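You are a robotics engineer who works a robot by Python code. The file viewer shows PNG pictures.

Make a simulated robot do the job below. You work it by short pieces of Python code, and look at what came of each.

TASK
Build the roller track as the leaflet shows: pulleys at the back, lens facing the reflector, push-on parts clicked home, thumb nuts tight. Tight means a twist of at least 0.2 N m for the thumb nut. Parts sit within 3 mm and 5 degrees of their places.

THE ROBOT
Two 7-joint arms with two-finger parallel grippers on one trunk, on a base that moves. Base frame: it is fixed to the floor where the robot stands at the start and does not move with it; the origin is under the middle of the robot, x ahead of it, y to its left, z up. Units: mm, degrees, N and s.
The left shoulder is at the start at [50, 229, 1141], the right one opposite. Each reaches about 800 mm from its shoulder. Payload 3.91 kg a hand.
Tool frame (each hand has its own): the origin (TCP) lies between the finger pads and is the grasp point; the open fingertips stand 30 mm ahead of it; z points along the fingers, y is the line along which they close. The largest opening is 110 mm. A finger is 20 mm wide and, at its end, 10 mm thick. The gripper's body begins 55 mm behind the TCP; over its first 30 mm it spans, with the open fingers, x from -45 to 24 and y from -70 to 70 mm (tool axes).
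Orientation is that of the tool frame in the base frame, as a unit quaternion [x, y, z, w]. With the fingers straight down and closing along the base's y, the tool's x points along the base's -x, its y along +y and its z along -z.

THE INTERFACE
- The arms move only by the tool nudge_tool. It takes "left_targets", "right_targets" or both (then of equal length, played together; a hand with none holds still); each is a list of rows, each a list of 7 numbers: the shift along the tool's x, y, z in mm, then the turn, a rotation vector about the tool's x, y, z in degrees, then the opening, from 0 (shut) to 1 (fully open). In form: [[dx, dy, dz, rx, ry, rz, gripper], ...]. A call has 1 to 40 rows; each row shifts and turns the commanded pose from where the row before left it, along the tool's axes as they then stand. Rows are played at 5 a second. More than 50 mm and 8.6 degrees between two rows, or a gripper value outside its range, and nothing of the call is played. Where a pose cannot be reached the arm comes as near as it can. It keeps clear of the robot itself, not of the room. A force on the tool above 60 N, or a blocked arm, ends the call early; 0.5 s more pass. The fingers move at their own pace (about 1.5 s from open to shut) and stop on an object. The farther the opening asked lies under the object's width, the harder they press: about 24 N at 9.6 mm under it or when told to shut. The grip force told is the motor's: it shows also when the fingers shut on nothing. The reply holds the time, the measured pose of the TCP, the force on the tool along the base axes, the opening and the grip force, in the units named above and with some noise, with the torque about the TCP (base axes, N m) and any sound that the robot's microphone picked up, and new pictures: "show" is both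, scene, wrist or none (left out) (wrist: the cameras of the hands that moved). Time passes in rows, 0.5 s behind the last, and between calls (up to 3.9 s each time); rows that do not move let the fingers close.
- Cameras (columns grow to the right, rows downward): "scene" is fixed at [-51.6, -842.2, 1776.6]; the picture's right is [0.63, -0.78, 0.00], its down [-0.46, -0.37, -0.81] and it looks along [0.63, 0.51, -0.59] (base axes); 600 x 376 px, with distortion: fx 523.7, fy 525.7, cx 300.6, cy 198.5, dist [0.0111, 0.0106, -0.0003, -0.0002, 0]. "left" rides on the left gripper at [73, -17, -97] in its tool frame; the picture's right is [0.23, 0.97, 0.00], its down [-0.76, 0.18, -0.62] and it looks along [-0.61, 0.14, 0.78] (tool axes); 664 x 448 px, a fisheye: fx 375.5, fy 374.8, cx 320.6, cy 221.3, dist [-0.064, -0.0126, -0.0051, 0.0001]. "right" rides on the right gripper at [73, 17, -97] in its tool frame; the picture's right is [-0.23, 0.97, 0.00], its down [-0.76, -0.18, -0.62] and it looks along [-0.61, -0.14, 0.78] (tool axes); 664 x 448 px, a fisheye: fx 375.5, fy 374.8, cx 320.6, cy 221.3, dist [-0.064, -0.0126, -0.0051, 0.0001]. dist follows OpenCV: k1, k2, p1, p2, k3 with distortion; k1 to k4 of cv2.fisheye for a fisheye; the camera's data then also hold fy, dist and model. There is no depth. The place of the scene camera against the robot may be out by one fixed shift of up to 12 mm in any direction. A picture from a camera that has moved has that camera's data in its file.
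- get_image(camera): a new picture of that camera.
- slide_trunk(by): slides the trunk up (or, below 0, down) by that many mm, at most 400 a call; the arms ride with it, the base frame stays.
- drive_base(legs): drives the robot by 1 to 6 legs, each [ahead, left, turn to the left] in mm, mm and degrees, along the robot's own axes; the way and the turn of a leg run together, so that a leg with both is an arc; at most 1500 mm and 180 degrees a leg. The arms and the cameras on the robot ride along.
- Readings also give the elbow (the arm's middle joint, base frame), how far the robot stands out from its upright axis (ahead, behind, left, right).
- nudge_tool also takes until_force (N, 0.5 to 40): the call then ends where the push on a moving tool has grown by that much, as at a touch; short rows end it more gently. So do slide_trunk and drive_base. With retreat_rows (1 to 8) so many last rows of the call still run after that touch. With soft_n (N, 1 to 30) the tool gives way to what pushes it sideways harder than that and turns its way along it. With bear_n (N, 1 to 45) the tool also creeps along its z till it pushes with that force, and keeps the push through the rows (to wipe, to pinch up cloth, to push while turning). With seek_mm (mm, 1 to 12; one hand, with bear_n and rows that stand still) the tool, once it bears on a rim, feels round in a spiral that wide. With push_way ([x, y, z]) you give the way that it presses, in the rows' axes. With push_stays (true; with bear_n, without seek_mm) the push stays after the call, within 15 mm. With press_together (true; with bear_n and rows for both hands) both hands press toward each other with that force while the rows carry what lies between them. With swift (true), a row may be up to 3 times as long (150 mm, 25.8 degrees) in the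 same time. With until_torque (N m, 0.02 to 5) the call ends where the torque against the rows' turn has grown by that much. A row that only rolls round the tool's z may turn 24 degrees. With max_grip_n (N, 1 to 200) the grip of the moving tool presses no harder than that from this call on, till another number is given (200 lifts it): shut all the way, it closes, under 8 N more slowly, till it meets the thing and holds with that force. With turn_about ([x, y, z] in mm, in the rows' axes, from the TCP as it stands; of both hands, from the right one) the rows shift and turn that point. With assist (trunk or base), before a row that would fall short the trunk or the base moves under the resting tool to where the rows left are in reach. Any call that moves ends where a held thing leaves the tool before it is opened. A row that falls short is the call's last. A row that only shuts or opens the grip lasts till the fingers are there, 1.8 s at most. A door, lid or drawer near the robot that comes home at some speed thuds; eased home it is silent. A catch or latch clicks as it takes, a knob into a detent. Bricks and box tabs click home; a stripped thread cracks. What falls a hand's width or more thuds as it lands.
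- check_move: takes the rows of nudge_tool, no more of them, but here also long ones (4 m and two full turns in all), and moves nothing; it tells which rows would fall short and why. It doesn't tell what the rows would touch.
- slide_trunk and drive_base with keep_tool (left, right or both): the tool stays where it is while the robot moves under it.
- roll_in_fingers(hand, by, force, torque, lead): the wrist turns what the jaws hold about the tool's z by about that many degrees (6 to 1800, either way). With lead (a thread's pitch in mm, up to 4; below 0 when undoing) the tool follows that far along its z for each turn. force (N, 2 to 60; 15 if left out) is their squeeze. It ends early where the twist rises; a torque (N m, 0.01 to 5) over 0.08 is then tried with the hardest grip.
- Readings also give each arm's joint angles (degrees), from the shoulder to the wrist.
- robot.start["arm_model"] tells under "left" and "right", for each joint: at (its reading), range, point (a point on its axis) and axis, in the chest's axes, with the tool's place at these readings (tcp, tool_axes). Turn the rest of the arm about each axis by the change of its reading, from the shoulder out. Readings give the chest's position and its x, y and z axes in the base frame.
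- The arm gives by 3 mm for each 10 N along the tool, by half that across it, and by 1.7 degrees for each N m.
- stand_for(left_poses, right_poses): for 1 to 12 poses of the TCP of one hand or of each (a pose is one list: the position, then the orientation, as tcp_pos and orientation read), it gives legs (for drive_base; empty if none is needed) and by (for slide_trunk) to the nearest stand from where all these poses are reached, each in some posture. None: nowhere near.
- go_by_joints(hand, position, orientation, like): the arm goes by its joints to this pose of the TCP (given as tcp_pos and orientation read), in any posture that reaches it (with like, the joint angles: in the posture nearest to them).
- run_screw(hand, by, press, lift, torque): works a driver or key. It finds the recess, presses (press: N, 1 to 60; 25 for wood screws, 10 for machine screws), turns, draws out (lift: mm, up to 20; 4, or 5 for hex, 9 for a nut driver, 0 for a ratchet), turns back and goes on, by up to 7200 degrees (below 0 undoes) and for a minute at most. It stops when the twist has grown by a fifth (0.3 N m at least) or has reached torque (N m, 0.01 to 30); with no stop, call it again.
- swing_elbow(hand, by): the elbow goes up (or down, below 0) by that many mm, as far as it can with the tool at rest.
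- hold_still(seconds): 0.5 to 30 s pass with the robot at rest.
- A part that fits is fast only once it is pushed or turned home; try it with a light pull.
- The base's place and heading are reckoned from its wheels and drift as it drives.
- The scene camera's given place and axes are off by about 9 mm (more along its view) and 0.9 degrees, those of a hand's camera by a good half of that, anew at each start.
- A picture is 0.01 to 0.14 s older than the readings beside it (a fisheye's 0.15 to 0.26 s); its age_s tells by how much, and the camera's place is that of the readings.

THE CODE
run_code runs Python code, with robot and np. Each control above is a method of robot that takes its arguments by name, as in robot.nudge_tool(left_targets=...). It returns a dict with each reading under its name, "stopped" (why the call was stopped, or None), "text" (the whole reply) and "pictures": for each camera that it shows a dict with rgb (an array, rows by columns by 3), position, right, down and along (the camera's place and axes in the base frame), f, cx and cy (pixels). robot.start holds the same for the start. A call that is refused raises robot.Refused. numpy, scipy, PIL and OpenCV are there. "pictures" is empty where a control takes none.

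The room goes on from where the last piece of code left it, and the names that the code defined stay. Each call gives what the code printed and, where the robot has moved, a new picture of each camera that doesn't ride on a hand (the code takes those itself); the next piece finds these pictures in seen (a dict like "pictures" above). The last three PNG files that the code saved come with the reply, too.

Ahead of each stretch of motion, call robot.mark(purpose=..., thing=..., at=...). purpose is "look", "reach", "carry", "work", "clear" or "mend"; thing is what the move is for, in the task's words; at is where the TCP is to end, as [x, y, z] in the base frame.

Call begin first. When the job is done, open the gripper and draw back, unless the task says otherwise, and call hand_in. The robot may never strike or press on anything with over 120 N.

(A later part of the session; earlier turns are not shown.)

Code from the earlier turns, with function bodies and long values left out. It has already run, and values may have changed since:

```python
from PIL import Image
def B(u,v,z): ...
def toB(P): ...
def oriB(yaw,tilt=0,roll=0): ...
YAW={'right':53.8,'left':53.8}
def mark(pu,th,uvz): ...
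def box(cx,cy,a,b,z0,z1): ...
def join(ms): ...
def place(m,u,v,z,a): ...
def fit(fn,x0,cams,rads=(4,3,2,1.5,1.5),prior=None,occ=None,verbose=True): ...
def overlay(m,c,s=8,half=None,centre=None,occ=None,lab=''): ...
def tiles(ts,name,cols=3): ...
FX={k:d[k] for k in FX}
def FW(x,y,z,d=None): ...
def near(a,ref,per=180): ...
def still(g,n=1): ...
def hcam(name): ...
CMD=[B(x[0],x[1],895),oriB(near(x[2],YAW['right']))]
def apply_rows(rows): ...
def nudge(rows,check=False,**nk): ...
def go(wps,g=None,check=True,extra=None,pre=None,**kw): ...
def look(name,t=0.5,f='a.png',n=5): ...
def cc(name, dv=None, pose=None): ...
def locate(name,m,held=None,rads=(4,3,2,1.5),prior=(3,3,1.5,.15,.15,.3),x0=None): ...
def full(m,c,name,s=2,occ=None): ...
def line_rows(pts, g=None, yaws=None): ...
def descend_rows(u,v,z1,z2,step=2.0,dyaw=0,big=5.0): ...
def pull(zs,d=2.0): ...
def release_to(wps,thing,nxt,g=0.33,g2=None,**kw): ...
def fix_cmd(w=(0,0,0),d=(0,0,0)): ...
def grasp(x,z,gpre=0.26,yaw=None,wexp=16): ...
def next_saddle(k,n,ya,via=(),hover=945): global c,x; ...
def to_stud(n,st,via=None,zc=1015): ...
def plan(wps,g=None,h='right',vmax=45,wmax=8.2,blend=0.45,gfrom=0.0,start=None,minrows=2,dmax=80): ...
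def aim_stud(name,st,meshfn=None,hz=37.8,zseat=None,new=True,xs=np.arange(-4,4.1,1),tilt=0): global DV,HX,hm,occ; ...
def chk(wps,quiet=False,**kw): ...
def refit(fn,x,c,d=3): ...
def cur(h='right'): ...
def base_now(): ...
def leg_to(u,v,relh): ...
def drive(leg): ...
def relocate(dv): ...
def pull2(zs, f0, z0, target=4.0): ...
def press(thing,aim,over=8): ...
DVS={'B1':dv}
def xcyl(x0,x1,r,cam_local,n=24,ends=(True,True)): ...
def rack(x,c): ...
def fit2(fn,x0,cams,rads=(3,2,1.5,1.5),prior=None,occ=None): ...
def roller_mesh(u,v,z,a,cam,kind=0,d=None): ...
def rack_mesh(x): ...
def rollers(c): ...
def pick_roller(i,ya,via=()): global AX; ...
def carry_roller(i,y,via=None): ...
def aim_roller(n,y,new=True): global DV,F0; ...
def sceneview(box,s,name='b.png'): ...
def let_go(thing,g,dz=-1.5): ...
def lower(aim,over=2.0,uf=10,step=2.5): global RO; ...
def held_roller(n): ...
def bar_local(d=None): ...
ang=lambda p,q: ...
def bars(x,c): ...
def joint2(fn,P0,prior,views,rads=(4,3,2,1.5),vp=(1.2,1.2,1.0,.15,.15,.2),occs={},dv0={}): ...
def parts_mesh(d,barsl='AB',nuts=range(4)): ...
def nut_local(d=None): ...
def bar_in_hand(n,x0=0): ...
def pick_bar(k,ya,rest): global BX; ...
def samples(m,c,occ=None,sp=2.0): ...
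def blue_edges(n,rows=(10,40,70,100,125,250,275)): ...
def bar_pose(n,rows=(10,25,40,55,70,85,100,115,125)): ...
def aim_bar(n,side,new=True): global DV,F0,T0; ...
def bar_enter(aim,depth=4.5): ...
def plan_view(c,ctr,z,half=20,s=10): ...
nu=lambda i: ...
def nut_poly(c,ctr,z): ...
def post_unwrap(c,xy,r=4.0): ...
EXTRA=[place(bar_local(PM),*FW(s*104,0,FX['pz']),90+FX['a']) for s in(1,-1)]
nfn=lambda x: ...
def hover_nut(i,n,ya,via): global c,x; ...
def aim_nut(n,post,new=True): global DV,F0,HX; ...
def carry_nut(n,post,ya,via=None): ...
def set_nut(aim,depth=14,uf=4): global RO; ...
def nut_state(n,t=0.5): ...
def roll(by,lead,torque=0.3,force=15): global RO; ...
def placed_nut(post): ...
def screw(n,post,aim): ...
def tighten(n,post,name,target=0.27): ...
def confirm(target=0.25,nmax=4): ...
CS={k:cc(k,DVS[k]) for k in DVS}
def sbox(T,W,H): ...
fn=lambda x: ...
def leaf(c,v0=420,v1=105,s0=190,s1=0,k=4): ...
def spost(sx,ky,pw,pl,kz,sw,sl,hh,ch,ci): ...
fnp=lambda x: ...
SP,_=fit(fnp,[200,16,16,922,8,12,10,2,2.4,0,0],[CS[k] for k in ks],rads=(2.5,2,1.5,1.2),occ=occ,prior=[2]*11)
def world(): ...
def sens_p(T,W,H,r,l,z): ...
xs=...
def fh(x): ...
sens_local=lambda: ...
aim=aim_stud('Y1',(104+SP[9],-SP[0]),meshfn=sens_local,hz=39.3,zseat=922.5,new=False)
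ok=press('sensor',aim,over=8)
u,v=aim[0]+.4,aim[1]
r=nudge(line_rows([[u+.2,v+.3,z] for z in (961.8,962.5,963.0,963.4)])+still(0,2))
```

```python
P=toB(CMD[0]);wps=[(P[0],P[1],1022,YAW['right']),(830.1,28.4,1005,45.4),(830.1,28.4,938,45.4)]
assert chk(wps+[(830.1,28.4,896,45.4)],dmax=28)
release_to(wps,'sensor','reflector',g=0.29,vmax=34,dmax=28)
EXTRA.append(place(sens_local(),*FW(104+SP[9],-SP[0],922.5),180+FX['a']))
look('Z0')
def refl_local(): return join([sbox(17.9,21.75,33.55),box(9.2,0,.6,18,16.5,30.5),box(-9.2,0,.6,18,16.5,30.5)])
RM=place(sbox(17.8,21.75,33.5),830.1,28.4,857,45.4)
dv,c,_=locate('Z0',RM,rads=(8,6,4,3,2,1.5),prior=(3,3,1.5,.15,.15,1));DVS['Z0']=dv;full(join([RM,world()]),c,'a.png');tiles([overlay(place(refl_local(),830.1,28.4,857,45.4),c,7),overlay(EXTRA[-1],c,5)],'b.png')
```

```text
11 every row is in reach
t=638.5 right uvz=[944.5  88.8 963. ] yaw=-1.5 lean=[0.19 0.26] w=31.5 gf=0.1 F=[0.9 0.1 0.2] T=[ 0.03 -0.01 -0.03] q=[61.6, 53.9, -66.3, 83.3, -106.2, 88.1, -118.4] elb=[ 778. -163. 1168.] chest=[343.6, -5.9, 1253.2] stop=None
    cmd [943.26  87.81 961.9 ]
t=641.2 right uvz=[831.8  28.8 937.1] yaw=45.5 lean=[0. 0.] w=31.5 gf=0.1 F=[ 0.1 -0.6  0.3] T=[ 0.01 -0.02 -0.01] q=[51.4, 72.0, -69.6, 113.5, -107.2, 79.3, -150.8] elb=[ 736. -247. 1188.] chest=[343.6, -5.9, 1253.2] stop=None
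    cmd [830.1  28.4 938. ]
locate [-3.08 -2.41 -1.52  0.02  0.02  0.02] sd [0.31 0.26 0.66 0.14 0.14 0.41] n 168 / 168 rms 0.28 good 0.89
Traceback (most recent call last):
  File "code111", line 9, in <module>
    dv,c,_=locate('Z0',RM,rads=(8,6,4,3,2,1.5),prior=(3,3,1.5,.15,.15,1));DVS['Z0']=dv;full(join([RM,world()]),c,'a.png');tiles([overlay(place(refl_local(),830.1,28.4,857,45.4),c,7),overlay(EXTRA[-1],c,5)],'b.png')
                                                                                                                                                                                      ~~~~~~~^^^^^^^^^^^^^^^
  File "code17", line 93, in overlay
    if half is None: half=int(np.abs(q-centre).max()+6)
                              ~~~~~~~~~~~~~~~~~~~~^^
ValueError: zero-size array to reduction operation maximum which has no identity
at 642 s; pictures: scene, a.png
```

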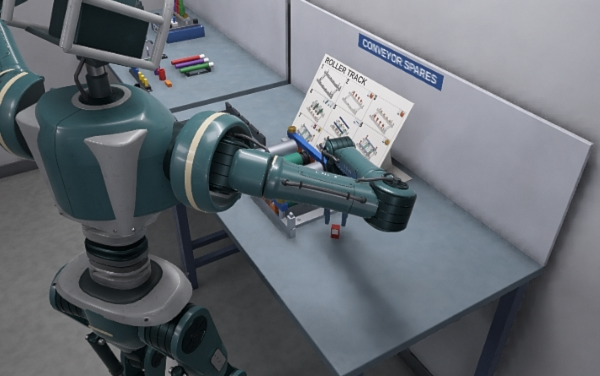

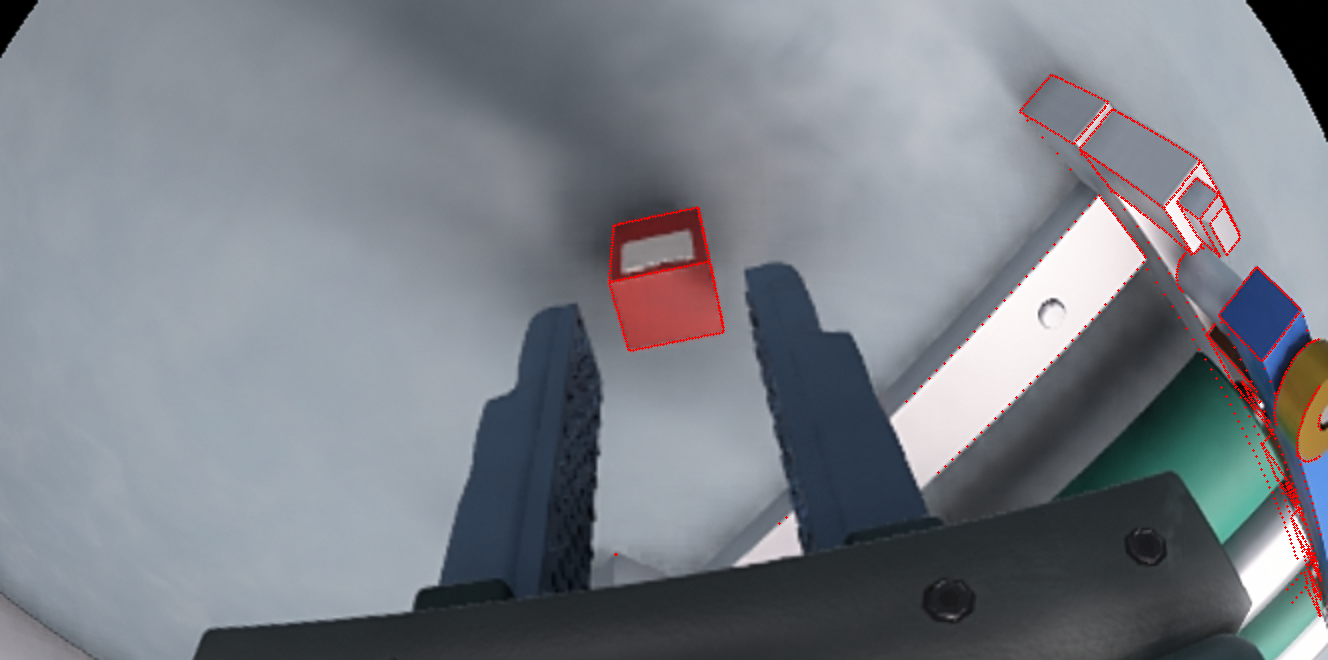

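```python
dv,c,_=locate('Z0',join([RM,fnp(SP)]),rads=(2,1.5),x0=dv)
def refl_p(T,W,H,t,w,z0,z1):
    b=box(T/2+t/2,0,t,w,z0,z1);return join([sbox(T,W,H),b,place(b,0,0,0,180)])
xr,_=fit(lambda x:place(refl_p(*x[3:]),x[0],x[1],857,x[2]),[830.1,28.4,45.4,17.8,21.75,33.5,.8,17,16,30.5],[c]+[CS[k] for k in('NP3','NS4','c4')],rads=(2,1.5,1.2))
refl_local=lambda:refl_p(*xr[3:])
grasp([830.1-dv[0],28.4-dv[1],45.4],896-dv[2],gpre=0.29,yaw=45.4,wexp=21.5)
T=FW(-104,-SP[0],922.5);mark('carry','reflector',(T[0],T[1],T[2]+39))
P=toB(CMD[0]);go([(P[0],P[1],1016,45.4),(T[0]+2,T[1]+2,1016,-2),(T[0]+2,T[1]+2,998,-2)],vmax=32,dmax=35)
aim=aim_stud('Z1',(-104+SP[10],-SP[0]),meshfn=refl_local,hz=39.3,zseat=922.5)
```

```text
locate [-3.03 -2.36 -1.56 -0.01  0.05 -0.05] sd [0.16 0.14 0.15 0.13 0.12 0.09] n 408 / 419 rms 0.37 good 0.77
fit [830.09  28.36  45.53  17.68  21.79  33.4    0.2   16.08  14.22  30.72] sd [0.02 0.02 0.12 0.05 0.05 0.05 0.06 0.09 0.15 0.09] n 713 / 732 rms 0.33 good 0.81
t=643.7 right uvz=[834.4  31.5 896.4] yaw=45.5 lean=[0. 0.] w=21.4 gf=24.0 F=[-0.5 -0.6 -0.5] T=[ 0.03  0.05 -0.01] q=[48.1, 69.0, -71.7, 108.9, -110.8, 74.8, -151.5] elb=[ 738. -241. 1172.] chest=[343.6, -5.9, 1253.2] stop=None
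   >> left_mean force: [0.08, 0.16, 0.17] | right_mean force: [0.06, 0.16, 0.06]
    cmd [833.13  30.76 897.56]
t=646.8 right uvz=[737.8  95.6 998. ] yaw=-1.6 lean=[0.1  0.13] w=21.4 gf=24.1 F=[-0.3 -0.4 -0.6] T=[-0.01  0.04 -0.01] q=[56.9, 62.2, -67.6, 130.1, -106.1, 93.8, -80.2] elb=[ 760. -205. 1171.] chest=[343.6, -5.9, 1253.5] stop=None
    cmd [735.52  94.69 998.  ]
in hand [-0.27 -0.01 39.74  0.3   0.   -0.  ] good 0.75
locate [-2.24 -1.21 -2.1   0.16  0.01  0.23] sd [0.13 0.08 0.22 0.06 0.07 0.04] n 837 / 990 rms 0.40 good 0.64
aim [735.54  93.74 964.34  -0.18] shift [ 0.02 -0.96]
at 647 s; pictures: scene, a.png, b.png
```

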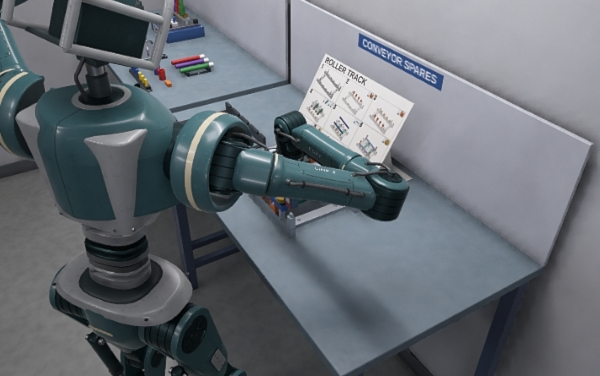

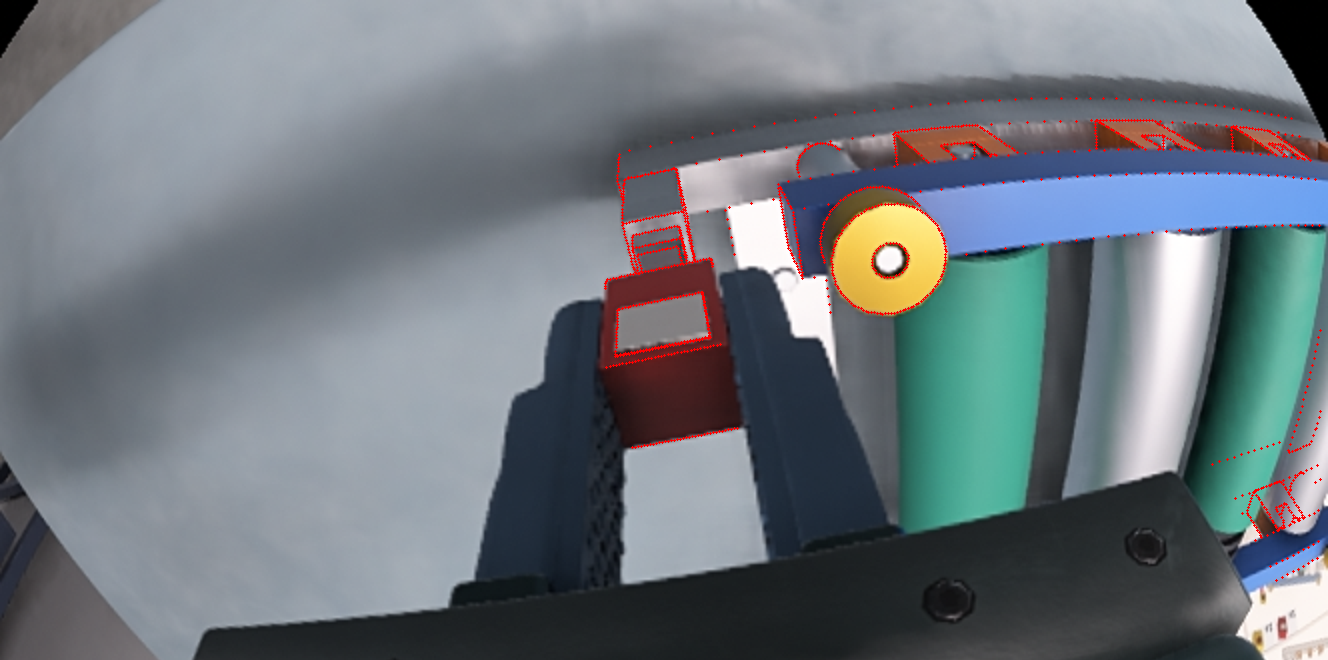

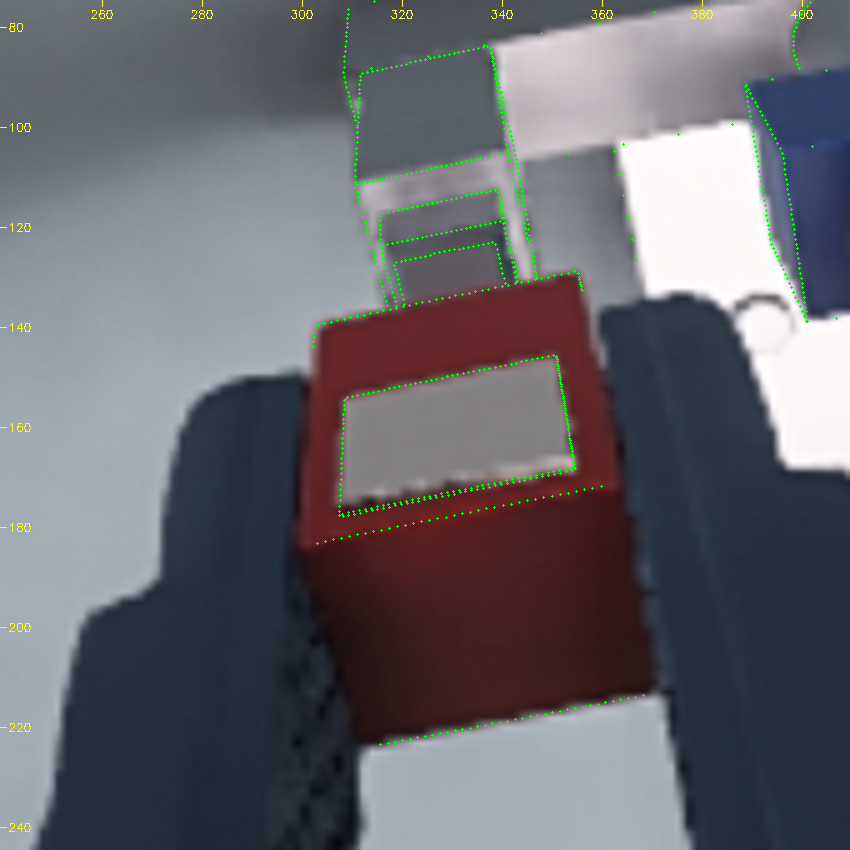

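```python
u,v,zs=aim[:3];mark('work','press the reflector home',aim[:3])
r=nudge(descend_rows(u,v,zs+12,zs-8.5,step=2.5,dyaw=aim[3])+still(0,2),until_force=30);f0=r['right_wrist_force'][2]
if 'snap' in r['text'] and not r['stopped']:
    mark('work','check the reflector with a light pull',aim[:3])
    r=nudge(line_rows([[u,v,zs+d] for d in (-6.7,-5.2,-4,-3,-2.3,-1.8)])+still(0,2))
```

```text
t=650.6 right uvz=[736.2  95.9 963.4] yaw=-2.1 lean=[0.21 0.15] w=21.4 gf=24.0 F=[-1.7 -3.1 17.7] T=[-0.14  0.05 -0.01] q=[53.0, 61.7, -70.1, 128.0, -111.5, 89.8, -80.9] elb=[ 753. -204. 1162.] chest=[341.5, -6.5, 1254.3] stop=None
   >> left_mean force: [0.52, 0.14, 0.17] | right_mean force: [-2.05, -2.77, 17.89] | heard: snap
    cmd [735.54  93.74 955.84]
t=652.3 right uvz=[736.3  95.9 963.4] yaw=-2.1 lean=[0.23 0.03] w=21.4 gf=23.8 F=[ 0.2 -1.   2.4] T=[-0.06  0.   -0.02] q=[53.1, 61.8, -70.1, 128.2, -111.5, 89.8, -80.7] elb=[ 753. -204. 1162.] chest=[344.0, -5.3, 1253.5] stop=None
   >> left_mean force: [-0.24, -0.25, 0.05] | right_mean force: [-0.61, -0.47, 2.57]
    cmd [735.54  93.74 962.54]
at 652 s; pictures: scene
```

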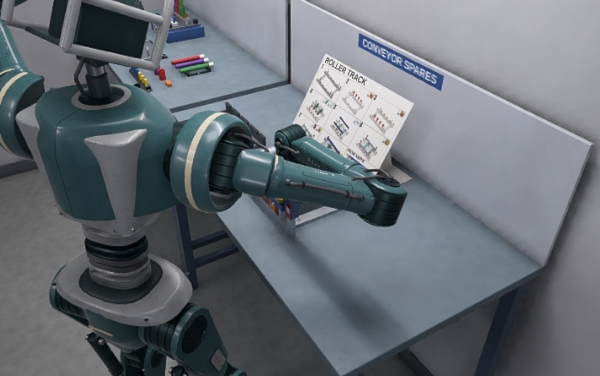

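```python
r=nudge(line_rows([[u,v,z] for z in (963.3,964.0,964.5,964.9)])+still(0,2))
EXTRA.append(place(refl_local(),*FW(-104,-SP[0],922.5),FX['a']))
print(len(EXTRA))
res=[]
for yw_ in (-2,15,30,45):
  for tl in (0,):
    for uu in (680,720,760):
      for vv in (-20,30,80):
        for zz in (1130,1180):
            c=cc('Z1',None,(B(uu,vv,zz),oriB(yw_,tl)));c['w']=110
            vis=[len(samples(m,c,None,sp=3)[3]) for m in EXTRA]
            res.append((min(vis[-2:]),min(vis),yw_,uu,vv,zz,vis))
res.sort(key=lambda t:-(t[0]+t[1]))
n=0
for t in res[:25]:
    ok=chk([(u,v,1030,-2),(t[3],t[4],t[5],t[2])],quiet=True);print(t,ok)
```

```text
t=653.6 right uvz=[736.3  95.9 963.4] yaw=-2.1 lean=[0.23 0.03] w=21.4 gf=23.9 F=[-0.2  0.6 -5.7] T=[ 0.02 -0.08  0.  ] q=[53.1, 61.8, -70.1, 128.3, -111.5, 89.9, -80.6] elb=[ 753. -204. 1162.] chest=[344.1, -6.7, 1253.8] stop=None
   >> left_mean force: [-0.15, -0.15, 0.05] | right_mean force: [-0.43, 1.06, -4.96]
    cmd [735.54  93.74 964.9 ]
8
(77, 34, -2, 720, 30, 1180, [159, 231, 47, 34, 48, 47, 77, 77]) True
(64, 47, -2, 720, 80, 1180, [158, 235, 48, 48, 47, 47, 68, 64]) True
(65, 38, -2, 680, 30, 1180, [148, 236, 48, 48, 38, 47, 65, 79]) True
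(62, 38, -2, 760, 80, 1180, [169, 153, 47, 41, 47, 38, 70, 62]) True
(56, 33, -2, 680, 80, 1180, [147, 234, 42, 47, 33, 47, 56, 69]) True
(87, 0, 45, 760, 30, 1130, [64, 57, 0, 0, 40, 43, 87, 89]) True
(87, 0, 45, 760, 80, 1130, [92, 81, 0, 0, 47, 47, 87, 87]) True
(84, 0, -2, 760, 30, 1130, [173, 122, 48, 0, 47, 37, 84, 87]) True
(84, 0, 15, 760, 30, 1130, [91, 237, 0, 29, 39, 47, 84, 89]) True
(84, 0, 15, 760, 80, 1130, [116, 238, 0, 47, 48, 49, 84, 84]) True
(84, 0, 30, 760, 30, 1130, [67, 239, 0, 47, 30, 48, 84, 89]) True
(83, 0, 30, 760, 80, 1130, [92, 238, 0, 47, 48, 47, 83, 86]) True
(83, 0, 45, 720, 80, 1130, [70, 116, 0, 0, 48, 47, 83, 89]) True
(82, 0, 30, 720, 80, 1130, [58, 149, 0, 42, 18, 47, 82, 91]) True
(82, 0, 45, 720, 30, 1130, [27, 85, 0, 0, 6, 47, 82, 91]) True
(65, 16, -2, 680, -20, 1180, [140, 224, 47, 16, 39, 47, 65, 78]) False
(78, 0, 15, 720, 30, 1180, [112, 234, 0, 48, 47, 47, 78, 79]) True
(78, 0, 30, 720, 30, 1180, [83, 176, 0, 48, 47, 48, 78, 79]) True
(78, 0, 30, 760, 30, 1180, [117, 234, 0, 47, 48, 48, 78, 78]) True
(78, 0, 45, 720, 30, 1180, [80, 92, 0, 0, 48, 47, 78, 79]) True
(78, 0, 45, 760, -20, 1180, [74, 27, 0, 0, 47, 11, 78, 78]) True
(77, 0, 30, 720, -20, 1180, [55, 166, 0, 48, 20, 13, 77, 78]) True
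(77, 0, 45, 720, -20, 1180, [53, 62, 0, 0, 22, 47, 77, 77]) True
(77, 0, 45, 760, 30, 1180, [101, 69, 0, 0, 48, 48, 78, 77]) True
(76, 0, 15, 720, -20, 1180, [84, 234, 0, 48, 40, 48, 78, 76]) True
at 654 s; pictures: scene
```

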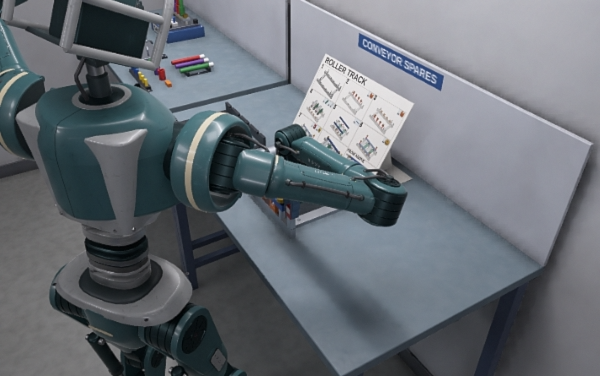

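```python
mark('clear','reflector',(722,35,1175));nudge([[0,0,2,0,0,0,.29],[0,0,0,0,0,0,.29]])
go([(u,v,1040,YAW['right']),(722,35,1175,YAW['right'])],g=1.0,gfrom=0.38,vmax=34,dmax=40)
look('END',t=1.0)
W=world();c=cc('END');Wm=join([W]+rollers(c))
dv,c,_=locate('END',Wm,rads=(4,3,2,1.5),prior=(3,3,3,.3,.3,.3));DVS['END']=dv
Image.fromarray(c['rgb']).resize((1328,896),Image.BICUBIC).save('a.png');full(Wm,c,'b.png')
tiles([overlay(m,c,7,24) for m in EXTRA[2:]],'c.png',3)
for nm,mf,sx,a in (('sensor',sens_local,104,180),('reflector',refl_local,-104,0)):
    print(nm,end=' ');fit(lambda x:place(mf(),*FW(sx+x[0],-200+x[1],922.5+x[2]),a+FX['a']+x[3]),[0,0,0,0],[c],rads=(2,1.5,1.2),prior=[.3,3,3,5])
```

```text
t=654.7 right uvz=[737.6  94.7 962.7] yaw=-2.1 lean=[0.21 0.15] w=31.6 gf=0.0 F=[-0.5  0.2  0.1] T=[0.01 0.01 0.02] q=[52.9, 61.9, -70.2, 128.3, -111.6, 89.7, -80.7] elb=[ 755. -205. 1161.] chest=[343.7, -6.6, 1253.9] stop=None
    cmd [735.54  93.74 962.9 ]
t=656.9 right uvz=[ 723.1   34.4 1175.4] yaw=-2.1 lean=[0.19 0.26] w=109.8 gf=0.0 F=[ 0.2 -0.3 -0.2] T=[ 0.01 -0.02  0.  ] q=[77.5, 72.1, -49.3, 135.5, -71.5, 112.3, -78.6] elb=[ 751. -243. 1244.] chest=[342.9, -6.4, 1254.4] stop=None
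    cmd [ 722.   35. 1175.]
locate [-3.28 -1.91 -2.15  0.2  -0.15 -0.04] sd [0.29 0.25 0.42 0.05 0.07 0.03] n 1527 / 1617 rms 0.37 good 0.76
sensor fit [0.07 0.11 0.04 1.1 ] sd [0.31 0.12 0.38 0.68] n 90 / 102 rms 0.41 good 0.66
reflector fit [ 0.3   0.27 -0.94 -0.6 ] sd [0.3  0.19 1.18 0.5 ] n 109 / 114 rms 0.37 good 0.71
at 658 s; pictures: scene, a.png, b.png, c.png
```

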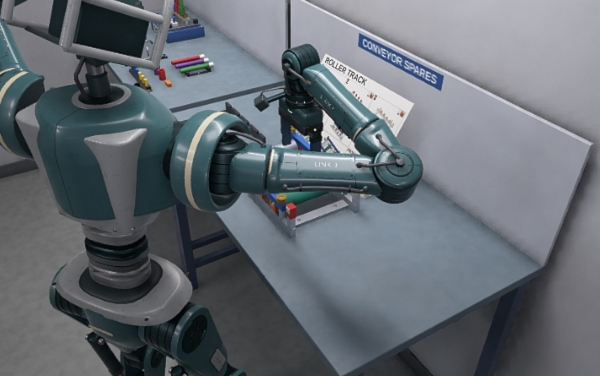

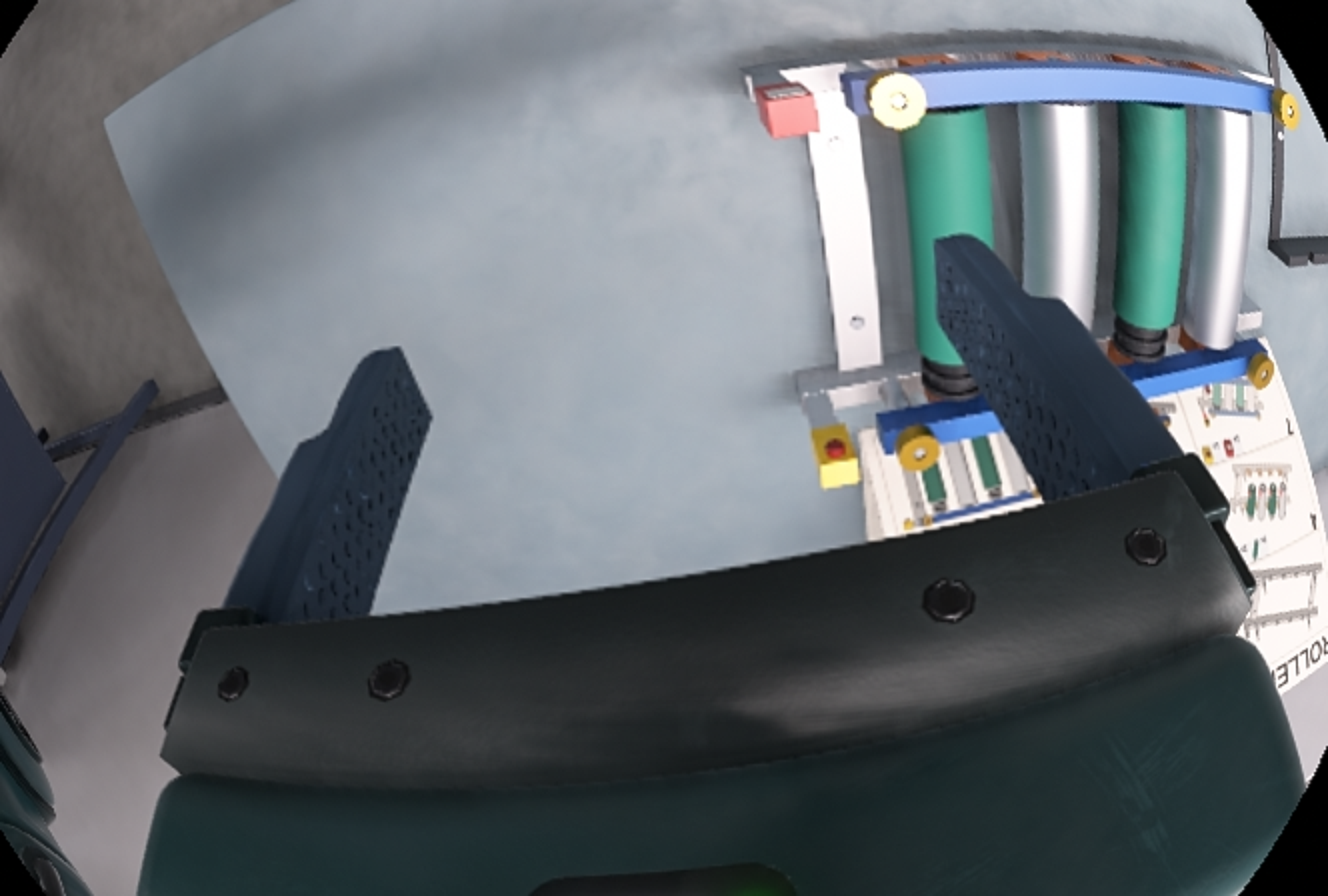

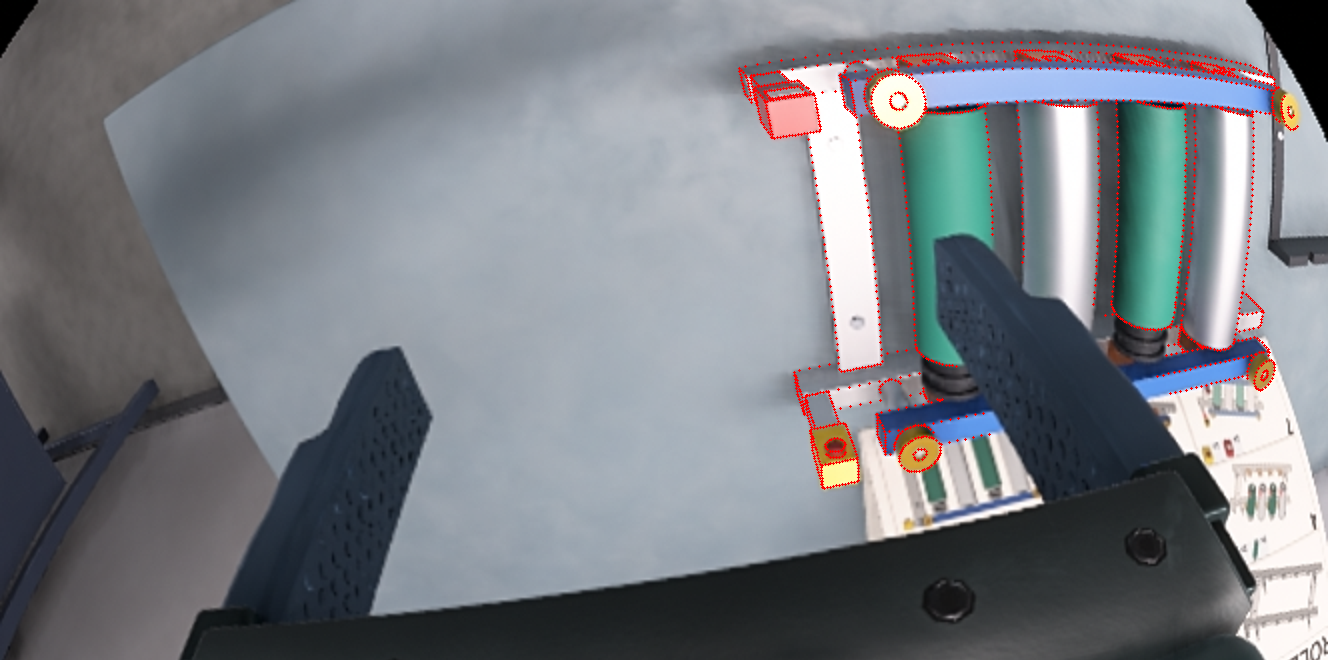

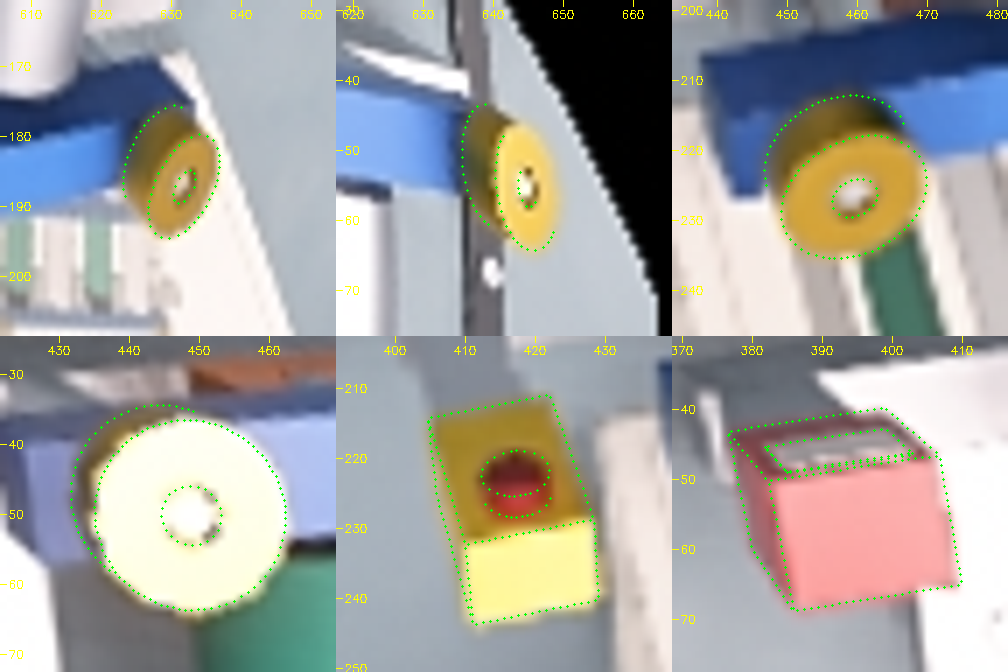

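Request:
hand_in()

```text
Handed in.
```

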